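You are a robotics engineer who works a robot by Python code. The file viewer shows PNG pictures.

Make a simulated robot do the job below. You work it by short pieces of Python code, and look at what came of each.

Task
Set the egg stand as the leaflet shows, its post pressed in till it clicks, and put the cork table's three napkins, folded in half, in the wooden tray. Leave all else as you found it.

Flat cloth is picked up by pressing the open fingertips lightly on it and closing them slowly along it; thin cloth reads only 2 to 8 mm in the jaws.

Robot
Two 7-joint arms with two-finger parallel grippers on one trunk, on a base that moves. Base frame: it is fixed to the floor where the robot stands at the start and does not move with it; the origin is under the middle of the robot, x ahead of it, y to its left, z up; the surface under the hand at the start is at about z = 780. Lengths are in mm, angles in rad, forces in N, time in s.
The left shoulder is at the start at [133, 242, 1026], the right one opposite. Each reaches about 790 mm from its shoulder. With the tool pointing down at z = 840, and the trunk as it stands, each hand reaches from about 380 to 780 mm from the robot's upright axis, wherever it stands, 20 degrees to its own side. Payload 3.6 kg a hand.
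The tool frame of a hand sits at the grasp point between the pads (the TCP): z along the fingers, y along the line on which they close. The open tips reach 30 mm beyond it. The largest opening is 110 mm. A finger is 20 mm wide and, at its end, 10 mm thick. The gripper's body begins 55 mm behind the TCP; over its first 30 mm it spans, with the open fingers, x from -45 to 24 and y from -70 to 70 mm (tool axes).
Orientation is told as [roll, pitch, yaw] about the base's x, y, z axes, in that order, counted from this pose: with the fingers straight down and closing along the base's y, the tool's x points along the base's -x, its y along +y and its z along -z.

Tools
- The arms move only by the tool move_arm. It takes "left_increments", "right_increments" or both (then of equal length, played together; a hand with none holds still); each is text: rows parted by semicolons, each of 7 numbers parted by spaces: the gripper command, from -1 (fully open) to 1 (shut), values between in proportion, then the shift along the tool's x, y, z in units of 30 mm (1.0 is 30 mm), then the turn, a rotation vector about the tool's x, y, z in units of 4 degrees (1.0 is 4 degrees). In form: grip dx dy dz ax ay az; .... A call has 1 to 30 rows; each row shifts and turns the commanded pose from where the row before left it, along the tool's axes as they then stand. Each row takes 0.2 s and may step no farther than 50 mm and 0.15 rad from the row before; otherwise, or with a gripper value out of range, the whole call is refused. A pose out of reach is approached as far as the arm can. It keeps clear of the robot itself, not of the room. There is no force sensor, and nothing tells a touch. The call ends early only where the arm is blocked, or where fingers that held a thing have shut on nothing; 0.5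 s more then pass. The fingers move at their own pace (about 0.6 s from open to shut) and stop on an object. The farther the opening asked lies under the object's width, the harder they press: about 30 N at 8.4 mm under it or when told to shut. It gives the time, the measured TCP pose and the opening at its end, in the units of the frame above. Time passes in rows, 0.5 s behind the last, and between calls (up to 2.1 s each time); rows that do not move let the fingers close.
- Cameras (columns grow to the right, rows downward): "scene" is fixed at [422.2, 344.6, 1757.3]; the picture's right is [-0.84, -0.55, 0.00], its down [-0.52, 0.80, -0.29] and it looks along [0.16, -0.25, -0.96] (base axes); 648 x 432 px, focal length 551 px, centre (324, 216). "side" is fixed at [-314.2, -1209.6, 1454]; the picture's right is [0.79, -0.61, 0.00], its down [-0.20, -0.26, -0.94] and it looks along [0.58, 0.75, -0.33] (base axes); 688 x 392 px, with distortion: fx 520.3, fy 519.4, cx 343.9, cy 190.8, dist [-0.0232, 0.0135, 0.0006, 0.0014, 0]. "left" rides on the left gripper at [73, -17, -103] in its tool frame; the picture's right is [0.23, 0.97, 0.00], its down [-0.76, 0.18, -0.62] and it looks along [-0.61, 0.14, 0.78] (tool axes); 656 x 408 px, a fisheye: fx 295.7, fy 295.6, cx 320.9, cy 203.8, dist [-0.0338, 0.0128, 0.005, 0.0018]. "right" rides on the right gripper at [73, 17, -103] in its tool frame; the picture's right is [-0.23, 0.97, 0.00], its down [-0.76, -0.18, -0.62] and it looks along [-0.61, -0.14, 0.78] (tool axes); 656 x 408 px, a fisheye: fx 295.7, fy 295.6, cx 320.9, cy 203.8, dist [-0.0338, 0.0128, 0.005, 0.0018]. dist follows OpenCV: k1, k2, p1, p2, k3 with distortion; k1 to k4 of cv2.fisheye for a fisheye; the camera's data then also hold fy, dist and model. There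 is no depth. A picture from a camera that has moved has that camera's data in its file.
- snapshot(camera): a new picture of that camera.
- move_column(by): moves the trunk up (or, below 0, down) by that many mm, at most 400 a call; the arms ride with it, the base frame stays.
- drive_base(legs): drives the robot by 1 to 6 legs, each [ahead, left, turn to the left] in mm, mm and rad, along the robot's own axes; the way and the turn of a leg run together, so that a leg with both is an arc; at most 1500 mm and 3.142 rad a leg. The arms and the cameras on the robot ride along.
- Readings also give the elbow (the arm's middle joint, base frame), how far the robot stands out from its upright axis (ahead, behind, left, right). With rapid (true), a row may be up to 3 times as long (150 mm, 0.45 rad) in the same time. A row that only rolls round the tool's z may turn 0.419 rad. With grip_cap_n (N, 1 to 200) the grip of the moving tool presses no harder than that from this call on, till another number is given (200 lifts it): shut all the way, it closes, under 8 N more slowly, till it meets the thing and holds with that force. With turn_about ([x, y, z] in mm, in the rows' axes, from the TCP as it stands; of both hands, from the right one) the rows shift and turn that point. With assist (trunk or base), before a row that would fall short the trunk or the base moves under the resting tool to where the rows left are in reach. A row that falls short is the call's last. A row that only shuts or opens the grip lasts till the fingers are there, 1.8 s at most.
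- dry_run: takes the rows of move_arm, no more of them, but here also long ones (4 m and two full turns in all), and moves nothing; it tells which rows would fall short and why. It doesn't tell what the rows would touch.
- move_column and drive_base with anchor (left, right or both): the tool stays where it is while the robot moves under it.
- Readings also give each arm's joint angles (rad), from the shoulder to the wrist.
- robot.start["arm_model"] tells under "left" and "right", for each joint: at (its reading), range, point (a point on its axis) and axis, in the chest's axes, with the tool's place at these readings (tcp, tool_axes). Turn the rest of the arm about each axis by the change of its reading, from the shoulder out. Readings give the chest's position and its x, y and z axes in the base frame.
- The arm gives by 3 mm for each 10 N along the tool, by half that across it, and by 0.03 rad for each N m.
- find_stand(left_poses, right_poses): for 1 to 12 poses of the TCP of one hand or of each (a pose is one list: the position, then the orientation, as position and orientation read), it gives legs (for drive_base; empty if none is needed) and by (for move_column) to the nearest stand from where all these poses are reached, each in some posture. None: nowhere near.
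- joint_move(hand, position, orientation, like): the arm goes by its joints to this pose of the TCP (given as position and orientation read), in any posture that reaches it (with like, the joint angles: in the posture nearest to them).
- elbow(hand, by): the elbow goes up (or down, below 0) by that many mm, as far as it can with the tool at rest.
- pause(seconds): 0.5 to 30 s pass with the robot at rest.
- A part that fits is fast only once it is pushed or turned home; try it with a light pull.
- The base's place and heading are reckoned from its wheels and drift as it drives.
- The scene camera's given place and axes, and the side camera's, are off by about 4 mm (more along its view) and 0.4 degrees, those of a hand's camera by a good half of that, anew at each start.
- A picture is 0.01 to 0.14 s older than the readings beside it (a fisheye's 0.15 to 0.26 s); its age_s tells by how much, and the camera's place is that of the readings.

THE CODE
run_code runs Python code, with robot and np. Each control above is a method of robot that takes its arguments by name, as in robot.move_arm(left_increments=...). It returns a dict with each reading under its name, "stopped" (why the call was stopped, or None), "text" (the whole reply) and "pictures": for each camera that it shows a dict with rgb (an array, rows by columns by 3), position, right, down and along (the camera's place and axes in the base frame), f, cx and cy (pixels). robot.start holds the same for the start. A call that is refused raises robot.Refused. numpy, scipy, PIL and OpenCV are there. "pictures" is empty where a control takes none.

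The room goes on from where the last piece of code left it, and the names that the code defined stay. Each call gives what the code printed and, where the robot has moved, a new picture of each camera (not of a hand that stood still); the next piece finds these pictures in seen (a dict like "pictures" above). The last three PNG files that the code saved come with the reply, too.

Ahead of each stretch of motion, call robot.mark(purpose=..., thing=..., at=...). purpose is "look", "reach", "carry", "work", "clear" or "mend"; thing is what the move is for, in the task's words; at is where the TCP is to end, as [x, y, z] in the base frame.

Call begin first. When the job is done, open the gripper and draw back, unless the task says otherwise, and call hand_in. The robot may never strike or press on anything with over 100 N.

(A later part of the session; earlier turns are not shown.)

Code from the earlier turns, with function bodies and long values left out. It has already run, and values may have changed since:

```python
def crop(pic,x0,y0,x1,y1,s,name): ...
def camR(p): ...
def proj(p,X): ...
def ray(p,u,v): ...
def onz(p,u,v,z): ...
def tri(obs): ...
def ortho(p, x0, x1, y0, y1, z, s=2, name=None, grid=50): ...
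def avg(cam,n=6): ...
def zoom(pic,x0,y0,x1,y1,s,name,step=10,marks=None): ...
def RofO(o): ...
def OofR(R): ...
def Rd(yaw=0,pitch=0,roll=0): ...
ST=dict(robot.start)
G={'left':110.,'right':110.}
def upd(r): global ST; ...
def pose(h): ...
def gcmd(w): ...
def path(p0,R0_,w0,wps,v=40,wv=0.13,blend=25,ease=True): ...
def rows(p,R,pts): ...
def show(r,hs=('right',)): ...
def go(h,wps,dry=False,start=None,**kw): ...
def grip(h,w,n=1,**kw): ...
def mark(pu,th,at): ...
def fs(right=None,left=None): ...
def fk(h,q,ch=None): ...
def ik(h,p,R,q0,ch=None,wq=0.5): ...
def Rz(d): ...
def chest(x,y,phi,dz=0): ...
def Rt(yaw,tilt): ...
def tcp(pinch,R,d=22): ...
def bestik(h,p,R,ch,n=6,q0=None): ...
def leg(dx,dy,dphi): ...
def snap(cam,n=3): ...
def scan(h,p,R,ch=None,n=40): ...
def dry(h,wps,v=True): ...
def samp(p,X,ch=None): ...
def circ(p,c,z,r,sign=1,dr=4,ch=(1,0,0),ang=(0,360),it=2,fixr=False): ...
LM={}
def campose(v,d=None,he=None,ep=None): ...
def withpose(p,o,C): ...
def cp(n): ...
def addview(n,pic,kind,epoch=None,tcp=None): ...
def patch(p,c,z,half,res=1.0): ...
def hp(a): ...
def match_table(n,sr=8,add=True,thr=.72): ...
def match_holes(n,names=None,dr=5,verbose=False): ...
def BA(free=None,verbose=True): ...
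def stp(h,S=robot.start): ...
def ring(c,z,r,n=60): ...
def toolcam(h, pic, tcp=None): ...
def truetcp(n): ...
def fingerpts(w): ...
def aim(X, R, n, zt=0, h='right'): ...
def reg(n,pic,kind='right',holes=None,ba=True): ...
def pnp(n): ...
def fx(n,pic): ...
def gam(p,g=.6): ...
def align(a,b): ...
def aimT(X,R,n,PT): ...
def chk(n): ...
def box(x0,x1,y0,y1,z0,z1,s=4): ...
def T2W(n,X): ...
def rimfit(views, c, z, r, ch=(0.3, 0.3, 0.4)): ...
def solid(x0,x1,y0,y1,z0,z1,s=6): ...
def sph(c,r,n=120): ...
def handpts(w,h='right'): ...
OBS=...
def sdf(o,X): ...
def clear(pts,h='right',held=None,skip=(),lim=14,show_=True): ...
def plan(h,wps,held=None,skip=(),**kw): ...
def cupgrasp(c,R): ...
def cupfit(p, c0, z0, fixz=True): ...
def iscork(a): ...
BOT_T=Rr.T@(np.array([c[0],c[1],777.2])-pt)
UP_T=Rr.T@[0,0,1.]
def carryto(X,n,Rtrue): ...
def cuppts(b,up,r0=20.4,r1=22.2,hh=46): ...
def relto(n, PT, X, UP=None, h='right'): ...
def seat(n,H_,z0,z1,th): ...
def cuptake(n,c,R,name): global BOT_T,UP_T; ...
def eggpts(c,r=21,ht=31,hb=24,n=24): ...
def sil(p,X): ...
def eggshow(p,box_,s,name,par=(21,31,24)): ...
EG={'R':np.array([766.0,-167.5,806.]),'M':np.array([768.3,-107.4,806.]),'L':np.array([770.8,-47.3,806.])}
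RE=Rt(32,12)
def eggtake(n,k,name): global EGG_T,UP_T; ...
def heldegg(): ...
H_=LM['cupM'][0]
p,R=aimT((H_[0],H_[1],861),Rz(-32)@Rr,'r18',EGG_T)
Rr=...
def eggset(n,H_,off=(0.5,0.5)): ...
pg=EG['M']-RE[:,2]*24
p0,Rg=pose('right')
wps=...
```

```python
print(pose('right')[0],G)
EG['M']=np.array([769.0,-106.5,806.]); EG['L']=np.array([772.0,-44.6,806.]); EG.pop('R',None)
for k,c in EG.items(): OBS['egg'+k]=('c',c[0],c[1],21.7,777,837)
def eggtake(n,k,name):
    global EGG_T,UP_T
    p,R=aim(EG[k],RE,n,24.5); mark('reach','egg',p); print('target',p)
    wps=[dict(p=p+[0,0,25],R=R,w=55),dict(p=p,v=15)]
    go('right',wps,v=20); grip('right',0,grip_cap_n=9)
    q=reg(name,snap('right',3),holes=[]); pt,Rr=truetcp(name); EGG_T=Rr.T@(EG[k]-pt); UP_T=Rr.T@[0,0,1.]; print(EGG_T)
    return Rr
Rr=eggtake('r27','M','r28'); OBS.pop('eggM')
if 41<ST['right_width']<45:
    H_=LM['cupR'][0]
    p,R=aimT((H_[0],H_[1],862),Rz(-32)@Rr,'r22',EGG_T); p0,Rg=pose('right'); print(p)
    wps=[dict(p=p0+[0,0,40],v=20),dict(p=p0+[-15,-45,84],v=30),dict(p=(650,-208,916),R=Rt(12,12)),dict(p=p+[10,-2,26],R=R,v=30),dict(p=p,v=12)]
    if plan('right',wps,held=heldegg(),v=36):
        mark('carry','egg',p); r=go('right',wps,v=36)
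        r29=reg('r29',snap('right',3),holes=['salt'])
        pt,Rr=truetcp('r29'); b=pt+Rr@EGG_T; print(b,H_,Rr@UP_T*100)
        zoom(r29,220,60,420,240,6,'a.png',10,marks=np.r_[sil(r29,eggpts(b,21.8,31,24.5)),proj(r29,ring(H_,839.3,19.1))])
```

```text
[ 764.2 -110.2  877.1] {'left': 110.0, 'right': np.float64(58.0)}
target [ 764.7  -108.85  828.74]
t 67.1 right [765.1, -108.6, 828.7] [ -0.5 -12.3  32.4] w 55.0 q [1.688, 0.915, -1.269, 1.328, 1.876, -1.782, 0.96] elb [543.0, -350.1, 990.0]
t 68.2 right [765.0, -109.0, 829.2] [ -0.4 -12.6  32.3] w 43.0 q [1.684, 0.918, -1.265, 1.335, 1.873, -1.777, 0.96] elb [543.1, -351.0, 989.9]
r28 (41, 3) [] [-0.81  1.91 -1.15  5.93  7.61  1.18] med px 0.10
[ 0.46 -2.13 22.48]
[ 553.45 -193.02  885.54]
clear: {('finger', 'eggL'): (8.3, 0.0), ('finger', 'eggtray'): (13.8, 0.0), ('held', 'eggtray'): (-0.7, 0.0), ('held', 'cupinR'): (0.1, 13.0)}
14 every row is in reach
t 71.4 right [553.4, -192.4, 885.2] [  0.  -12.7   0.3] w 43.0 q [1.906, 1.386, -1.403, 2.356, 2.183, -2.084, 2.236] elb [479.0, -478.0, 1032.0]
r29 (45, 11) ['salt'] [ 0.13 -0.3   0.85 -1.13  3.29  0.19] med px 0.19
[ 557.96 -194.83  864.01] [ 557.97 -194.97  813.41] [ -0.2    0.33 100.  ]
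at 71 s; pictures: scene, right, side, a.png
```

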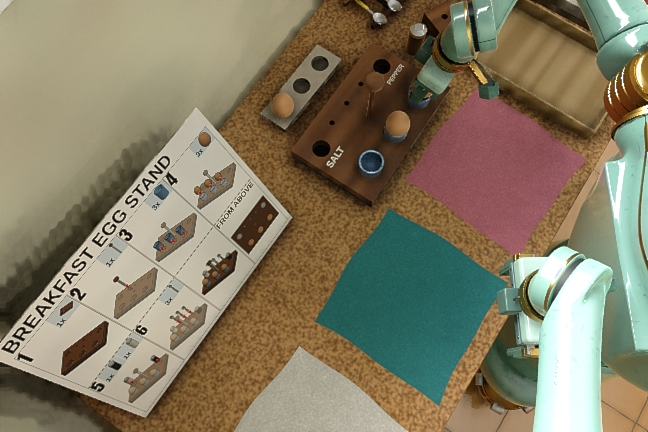

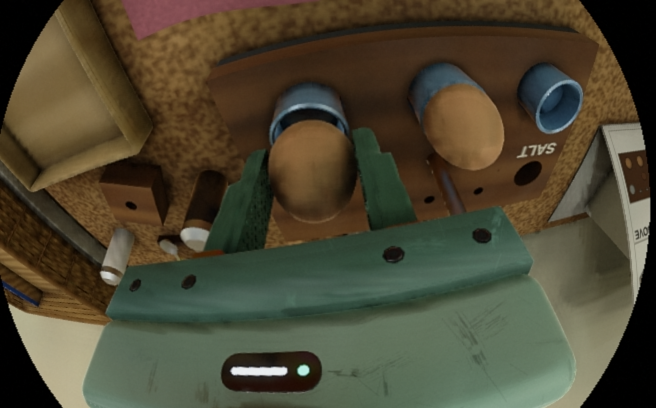

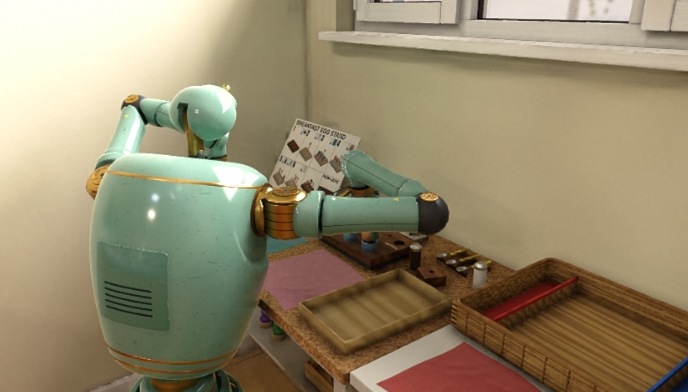

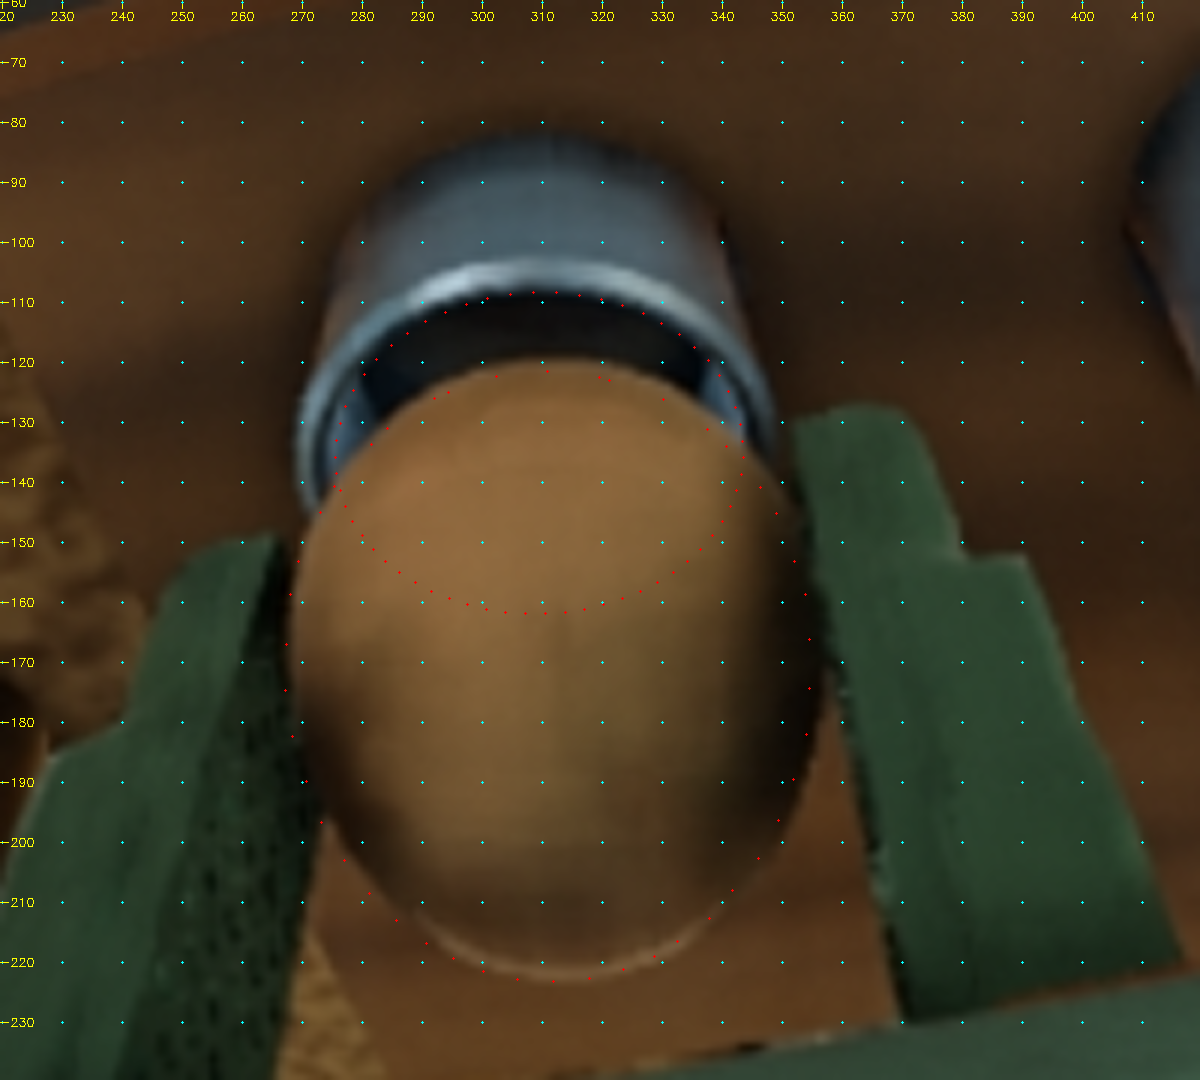

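```python
def eggset(n,H_,off=(0.5,-0.3)):
    p,R=relto(n,EGG_T,(H_[0]+off[0],H_[1]+off[1],852.3)); mark('carry','egg',p); print('target',p)
    go('right',[dict(p=p)],v=5); mark('clear','egg',p+[0,0,50]); grip('right',58)
eggset('r29',H_)
OBS['cupinR']=('c',558,-195,22.3,793,882)
pg=EG['L']-RE[:,2]*24; p0,Rg=pose('right')
wps=[dict(p=p0+[0,0,52],v=25),dict(p=(625,-210,930),R=Rt(12,12)),dict(p=(725,-170,918),R=Rt(25,12)),dict(p=pg+[-2,-15,68],R=RE,w=58),dict(p=pg+[0,0,48],v=20)]
if plan('right',wps,v=45):
    mark('reach','egg',pg+[0,0,48]); r=go('right',wps,v=45)
    r30=reg('r30',snap('right',3),holes=['salt'])
    eggshow(r30,(220,40,480,240),4,'a.png',(21.8,31,24.5))
```

```text
target [ 553.91 -192.84  873.49]
t 72.4 right [553.6, -192.9, 873.9] [ -0.1 -12.7   0.4] w 43.0 q [1.873, 1.393, -1.41, 2.361, 2.129, -2.047, 2.215] elb [478.0, -479.2, 1027.9]
t 73.0 right [554.0, -192.6, 873.5] [ -0.1 -12.7   0.4] w 58.0 q [1.871, 1.391, -1.412, 2.358, 2.128, -2.046, 2.213] elb [478.0, -479.2, 1027.9]
clear: {('finger', 'cupinR'): (4.3, 0.5), ('finger', 'eggL'): (12.4, 11.0)}
12 every row is in reach
t 75.8 right [767.8, -47.7, 877.1] [ -0.2 -11.8  31.9] w 58.0 q [1.803, 0.723, -1.262, 1.159, 1.941, -1.927, 1.047] elb [554.1, -289.3, 1011.9]
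r30 (61, 2) [] [-0.58 -1.63  2.76  5.3   9.27  1.93] med px 0.15
at 76 s; pictures: scene, right, side, a.png
```

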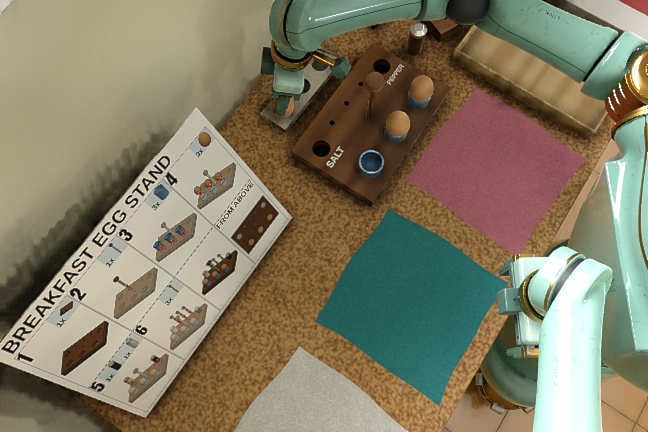

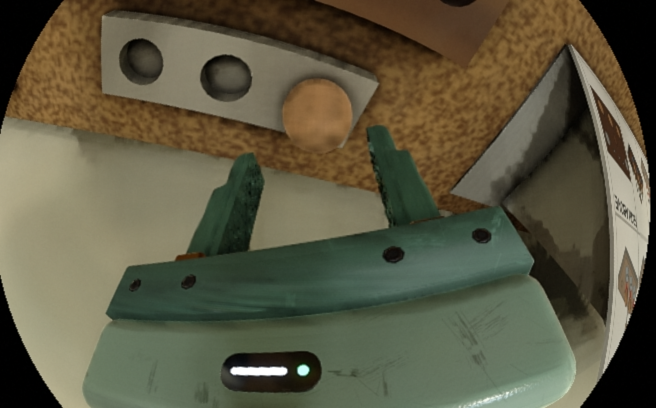

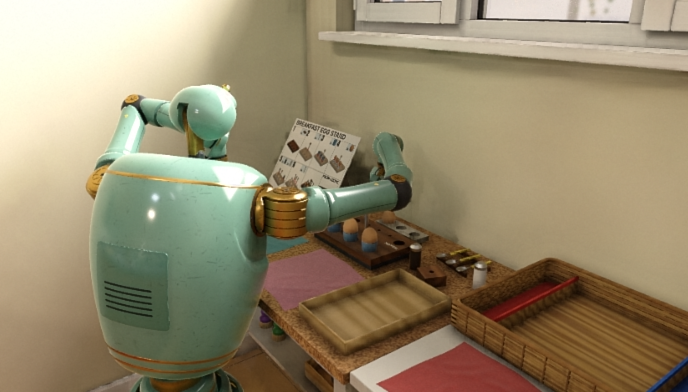

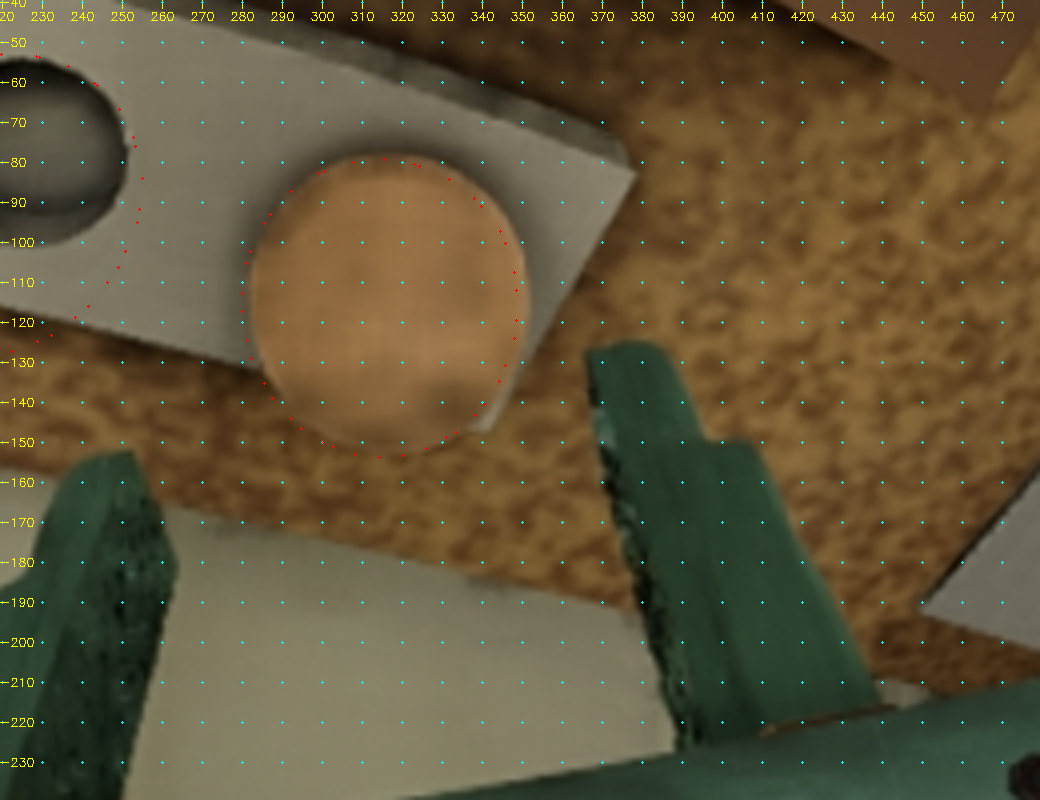

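```python
EG['L']=np.array([770.8,-43.6,806.])
p,R=aim(EG['L'],RE,'r30',24.5); p[2]=829.2; mark('reach','egg',p); print('target',p)
go('right',[dict(p=p+[0,0,25],R=R,w=56),dict(p=p,v=15)],v=20); grip('right',0,grip_cap_n=9)
q=reg('r31',snap('right',3),holes=[]); pt,Rr=truetcp('r31'); EGG_T=Rr.T@(EG['L']-pt); UP_T=Rr.T@[0,0,1.]; print(EGG_T); OBS.pop('eggL')
EGG_T[1]=-1.4
if 41<ST['right_width']<45:
    H_=LM['cupL'][0]
    p,R=aimT((H_[0],H_[1],862),Rz(-27)@Rr,'r14',EGG_T); p0,Rg=pose('right'); print(p)
    wps=[dict(p=p0+[0,0,40],v=20),dict(p=p0+[-30,25,90],v=30),dict(p=(660,-5,925),R=Rt(8,12)),dict(p=(590,-12,922),R=R),dict(p=p+[4,2,24],v=30),dict(p=p,v=12)]
    if plan('right',wps,held=heldegg(),v=36):
        mark('carry','egg',p); r=go('right',wps,v=36)
        r32=reg('r32',snap('right',3),holes=['salt'])
        pt,Rr=truetcp('r32'); b=pt+Rr@EGG_T; print(b,H_,Rr@UP_T*100)
        zoom(r32,220,60,420,240,5,'a.png',10,marks=np.r_[sil(r32,eggpts(b,21.8,31,24.5)),proj(r32,ring(H_,839.3,19.1))])
```

```text
target [766.48 -43.74 829.2 ]
t 77.1 right [767.4, -43.7, 829.2] [ -0.2 -12.4  31.9] w 58.0 q [1.707, 0.723, -1.257, 1.171, 1.836, -1.803, 1.002] elb [552.0, -290.0, 988.0]
t 78.7 right [766.4, -43.7, 829.7] [ -0.2 -12.5  31.9] w 42.8 q [1.707, 0.724, -1.257, 1.176, 1.834, -1.803, 1.005] elb [552.2, -291.1, 988.0]
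r31 (38, 0) [] [-1.2   1.73 -1.07  8.03  4.18  2.39] med px 0.15
[ 1.11 -4.49 22.91]
[558.45 -22.87 885.69]
clear: {('held', 'table'): (13.8, 0.0), ('held', 'eggtray'): (-1.0, 0.0), ('held', 'cupinL'): (-0.4, 13.0)}
14 every row is in reach
t 81.8 right [558.9, -22.9, 884.9] [  0.4 -12.9   5. ] w 42.8 q [2.025, 0.808, -1.581, 2.016, 2.122, -1.995, 2.349] elb [550.1, -315.0, 1056.1]
r32 (84, 3) [] [-0.68 -0.71  0.75 -3.06  1.28 -0.41] med px 0.07
[562.31 -24.56 863.05] [561.37 -24.56 813.41] [ -0.49   0.18 100.  ]
at 82 s; pictures: scene, right, side, a.png
```

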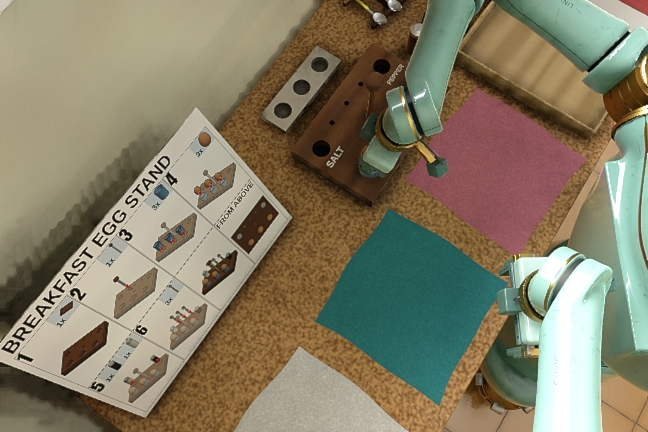

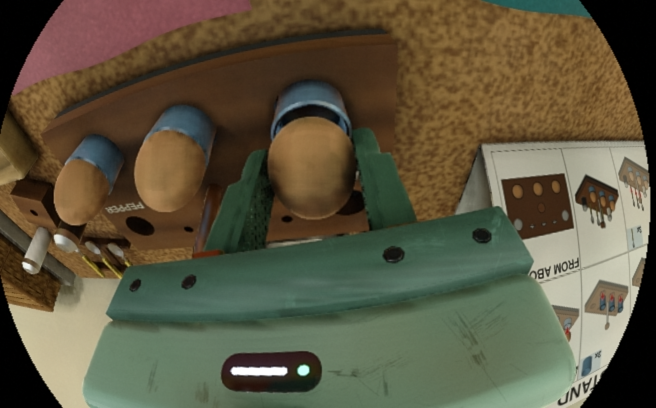

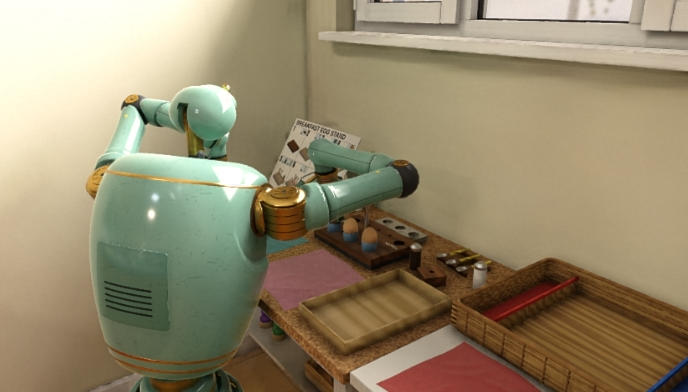

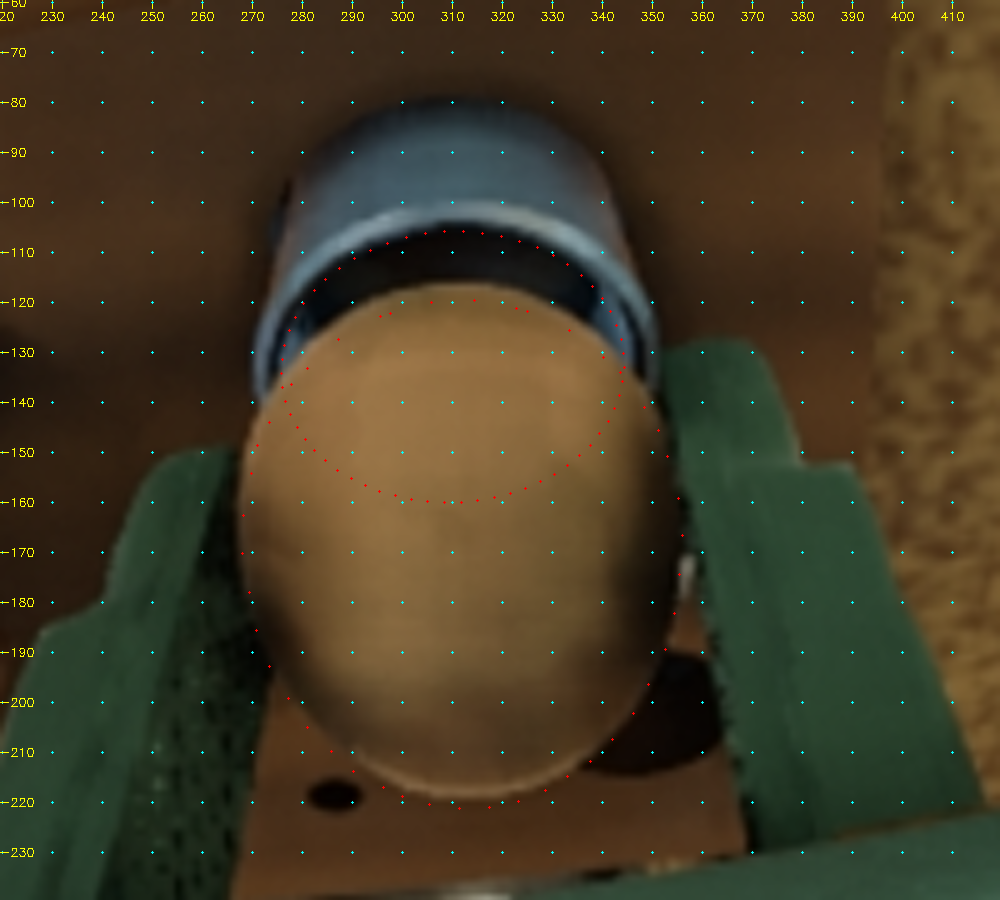

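```python
eggset('r32',H_,off=(0.3,0.2))
OBS['cupinL']=('c',561.4,-24.6,22.3,793,882)
SH={'salt':np.array([682.5,-485.3]),'pepper':np.array([628.9,-308.8])}
def shpts(c,zb=777.2): return np.r_[ring(c,zb,15.5),ring(c,zb+57,15.5),ring(c,zb+64,14.5),ring(c,zb+72,9)]
q=cp('r16'); zoom(gam(q),280,140,380,245,10,'a.png',10,marks=proj(q,shpts(SH['salt'])))
q=cp('r4'); zoom(gam(q),360,65,450,160,10,'b.png',10,marks=proj(q,shpts(SH['pepper'])))
q=cp('r4'); zoom(gam(q),160,100,240,190,10,'c.png',10,marks=proj(q,shpts(SH['salt'])))
```

```text
target [558.26 -22.7  874.15]
t 82.9 right [557.6, -22.6, 874.3] [  0.4 -12.9   5.1] w 42.8 q [2.0, 0.808, -1.585, 2.023, 2.089, -1.977, 2.349] elb [551.0, -315.1, 1050.8]
t 83.6 right [557.8, -22.6, 873.9] [  0.4 -12.8   5.1] w 57.7 q [1.998, 0.808, -1.585, 2.021, 2.087, -1.976, 2.347] elb [551.1, -315.2, 1049.9]
at 84 s; pictures: scene, right, side, a.png, b.png, c.png
```

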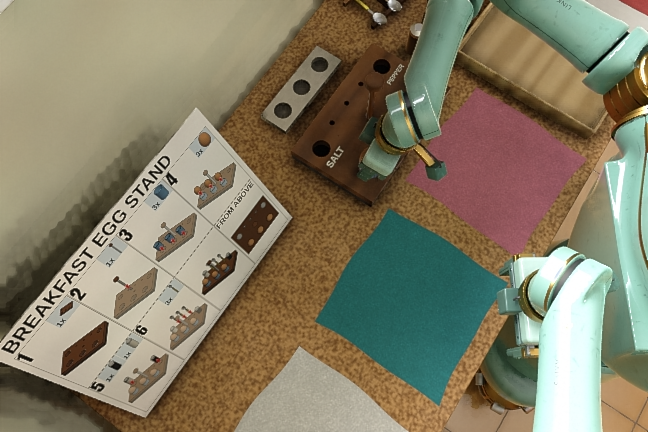

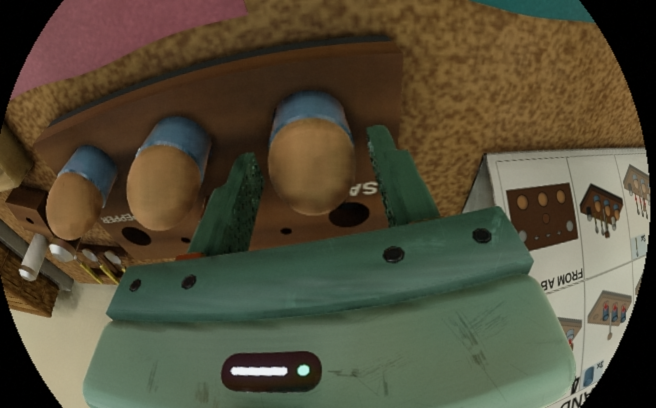

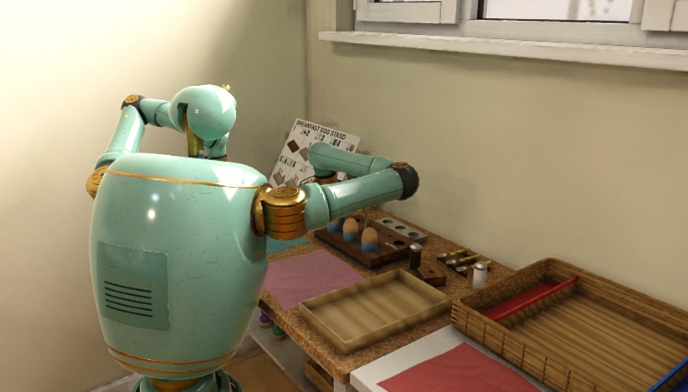

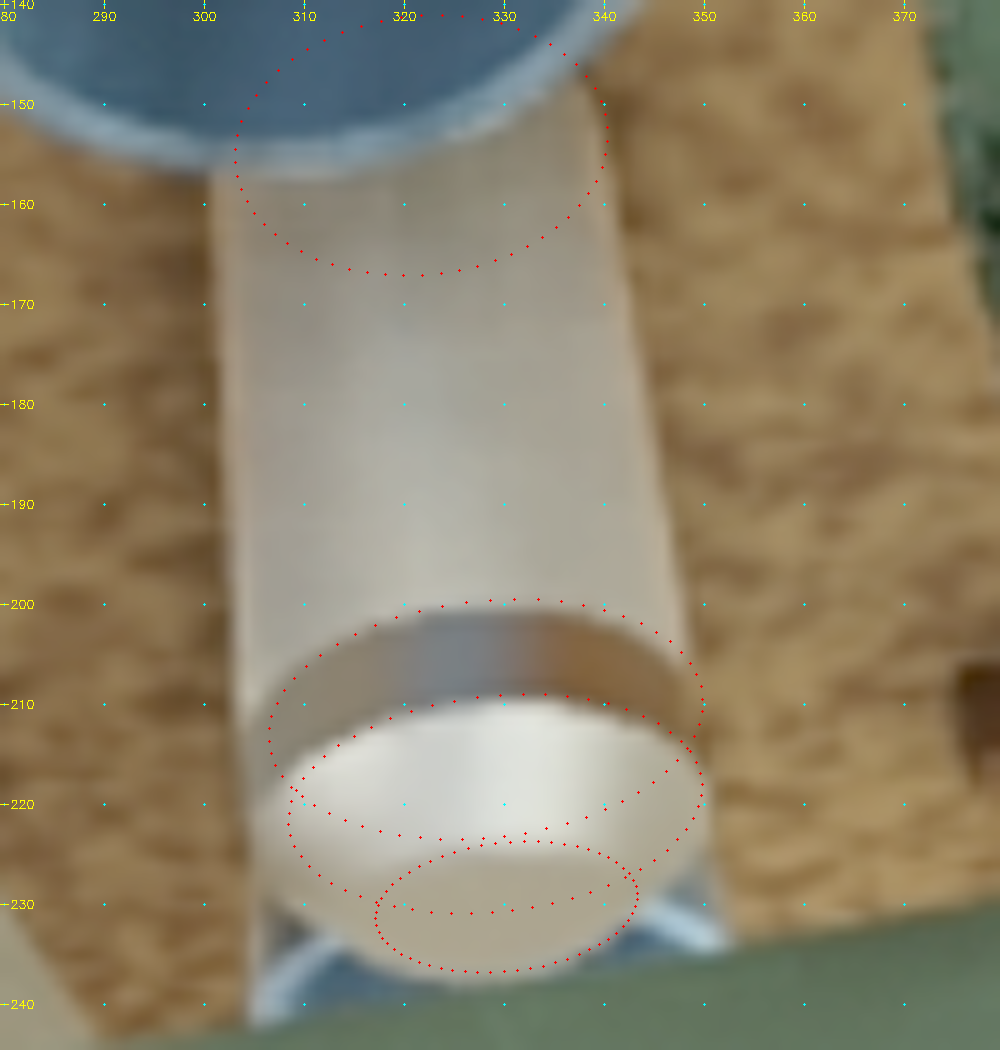

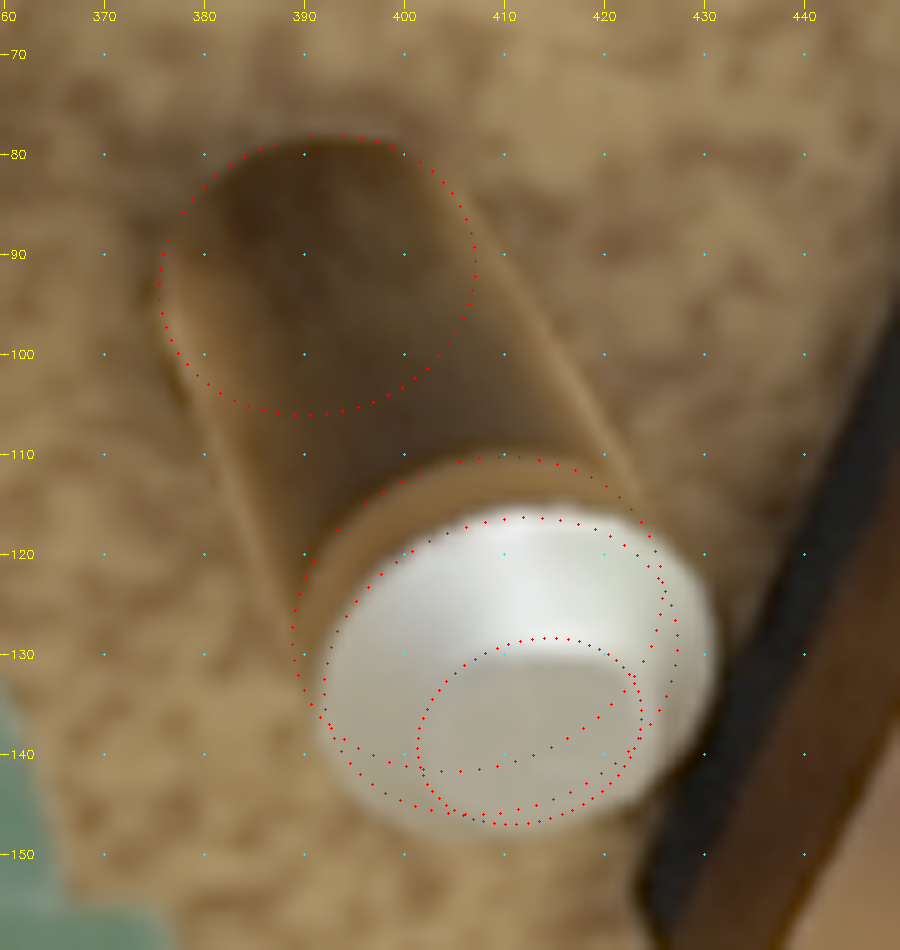

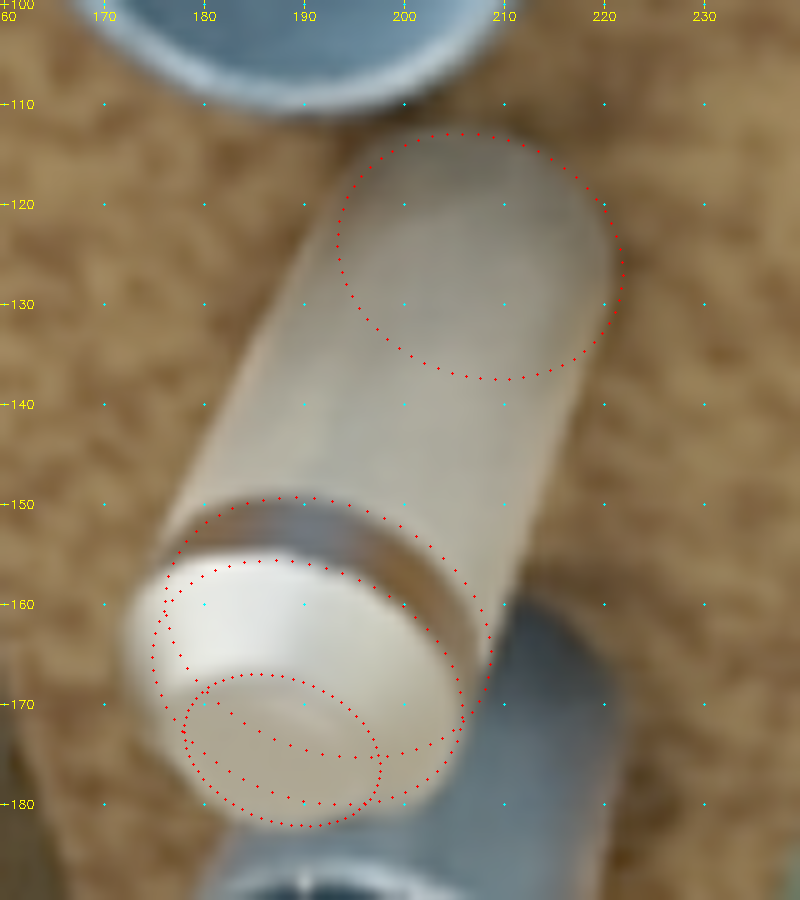

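```python
SH={'salt':np.array([683.0,-486.0]),'pepper':np.array([629.6,-308.2])}
def shpts(c,zb=777.2): return np.r_[ring(c,zb,15.8),ring(c,zb+58,16),ring(c,zb+65,16),ring(c,zb+72.5,9.3)]
RS=Rt(0,12); pg=np.r_[SH['salt'],826]-RS[:,2]*15; p0,Rg=pose('right')
wps=[dict(p=p0+[-2,0,55],v=25),dict(p=(554,-110,934)),dict(p=(566,-210,934),R=RS),dict(p=pg+[-15,40,72],w=54),dict(p=pg+[0,0,50],v=20)]
if plan('right',wps,v=45):
    mark('reach','salt shaker',pg+[0,0,50]); r=go('right',wps,v=45)
    r33=reg('r33',snap('right',3),holes=[])
    zoom(gam(r33),230,40,400,200,6,'a.png',10,marks=proj(r33,shpts(SH['salt'])))
```

```text
clear: {('finger', 'cupinL'): (4.1, 1.0)}
16 every row is in reach
t 87.3 right [678.1, -486.7, 891.3] [  0.  -12.   -0.3] w 54.7 q [2.257, 1.847, -1.651, 1.635, 2.086, -2.019, 1.028] elb [368.0, -559.1, 1001.9]
r33 (57, 7) [] [2.75 1.55 0.54 6.54 0.72 0.78] med px 0.10
at 87 s; pictures: scene, right, side, a.png
```

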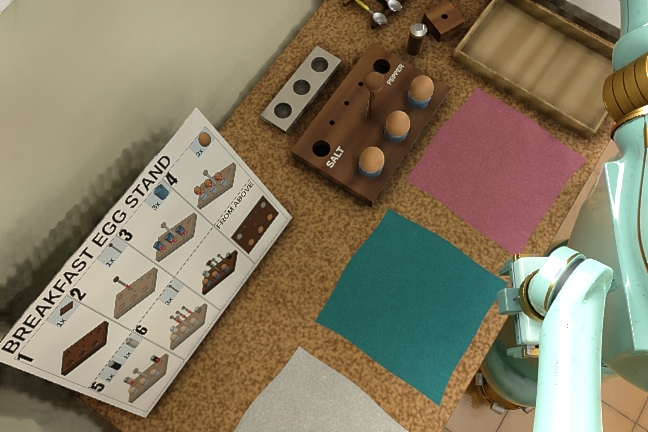

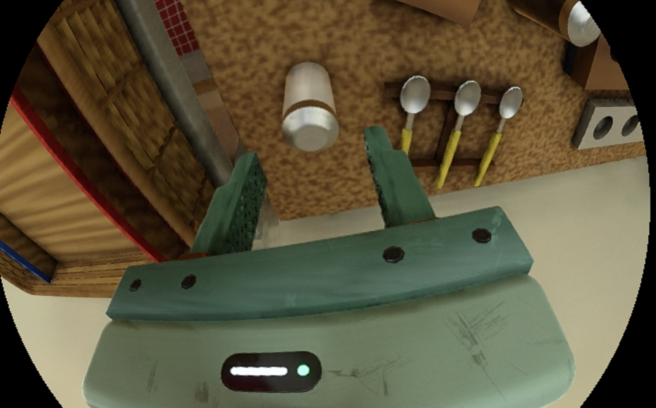

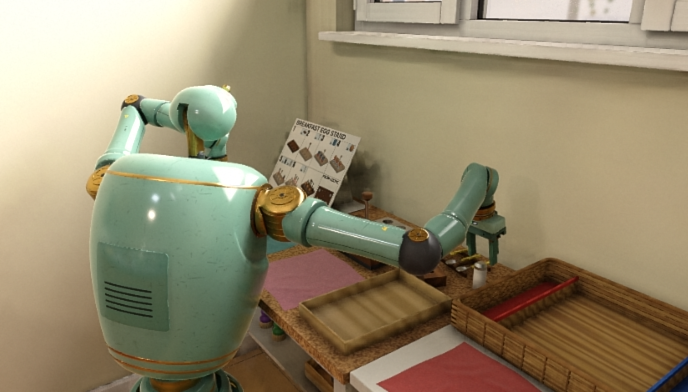

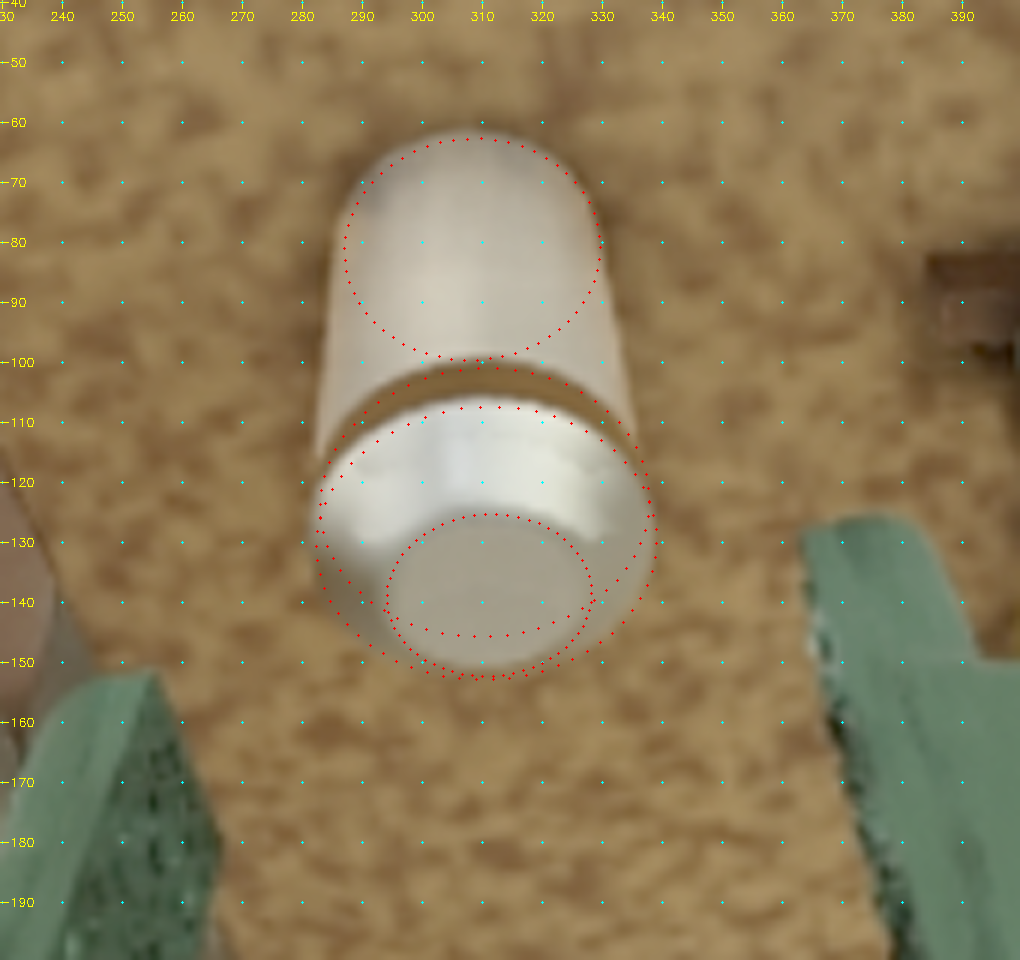

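```python
SH['salt']=np.array([682.2,-486.3])
def shtake(n,k,name,R_):
    global BOT_T,UP_T
    p,R=aim(np.r_[SH[k],826],R_,n,15); mark('reach',k+' shaker',p); print('target',p)
    go('right',[dict(p=p,R=R,w=50)],v=20); grip('right',0,grip_cap_n=20)
    q=reg(name,snap('right',3),holes=[]); pt,Rr=truetcp(name); BOT_T=Rr.T@(np.r_[SH[k],777.2]-pt); UP_T=Rr.T@[0,0,1.]; print(BOT_T)
    zoom(gam(q),240,70,390,230,6,'b.png',10,marks=proj(q,shpts(SH[k]))); OBS.pop(k); return Rr
Rr=shtake('r33','salt','r34',RS)
H_=LM['salt'][0]
p,R=aimT((H_[0],H_[1],819.5),Rz(8)@Rr,'r32',BOT_T); p0,Rg=pose('right'); print(p)
wps=[dict(p=p0+[0,5,40],v=22),dict(p=(700,-400,915)),dict(p=(705,-200,922)),dict(p=(700,-70,922),R=R),dict(p=p+[5,-5,22],v=30),dict(p=p,v=12)]
if plan('right',wps,held=(32,cuppts(BOT_T,UP_T,16,16,72)),v=42):
    mark('carry','salt shaker',p); r=go('right',wps,v=42)
    r35=reg('r35',snap('right',3),holes=['spL','spM','spR','pepper'])
    pt,Rr=truetcp('r35'); b=pt+Rr@BOT_T; print(b,H_,Rr@UP_T*100)
    zoom(gam(r35),240,70,390,230,8,'a.png',10,marks=proj(r35,np.r_[shpts(b,b[2]),ring(H_,813.4,17)]))
    q=fx('scene',snap('scene',3)); zoom(gam(q),295,115,350,170,18,'c.png',10,marks=proj(q,shpts(b,b[2])))
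```

```text
target [ 676.33 -486.75  840.13]
t 88.5 right [676.5, -487.4, 838.8] [ -0.1 -11.8   0.2] w 51.8 q [2.297, 1.881, -1.84, 1.651, 1.957, -1.817, 0.925] elb [359.1, -560.8, 992.0]
t 89.7 right [676.1, -487.3, 839.9] [ -0.3 -11.9   0.3] w 31.5 q [2.293, 1.883, -1.834, 1.656, 1.953, -1.819, 0.927] elb [359.0, -561.1, 993.0]
r34 (28, 2) [] [ 2.88  1.09 -0.11  3.39  0.5   0.43] med px 0.16
[ 9.75 -0.02 61.91]
[654.56  -6.05 881.35]
clear: {('held', 'table'): (8.9, 0.0), ('held', 'stand'): (5.3, 17.0)}
18 every row is in reach
t 93.6 right [656.9, -5.1, 880.1] [  0.  -12.    8.2] w 31.5 q [2.084, 0.731, -1.719, 1.604, 2.07, -1.799, 1.869] elb [551.1, -292.9, 1070.0]
r35 (47, 8) ['spL', 'spM', 'spR', 'pepper'] [ 0.33 -1.11  3.47 -0.28  3.51 -0.43] med px 0.13
[660.28  -5.78 820.97] [657.08  -6.41 813.42] [  0.23  -0.14 100.  ]
at 94 s; pictures: scene, right, side, b.png, a.png, c.png
```

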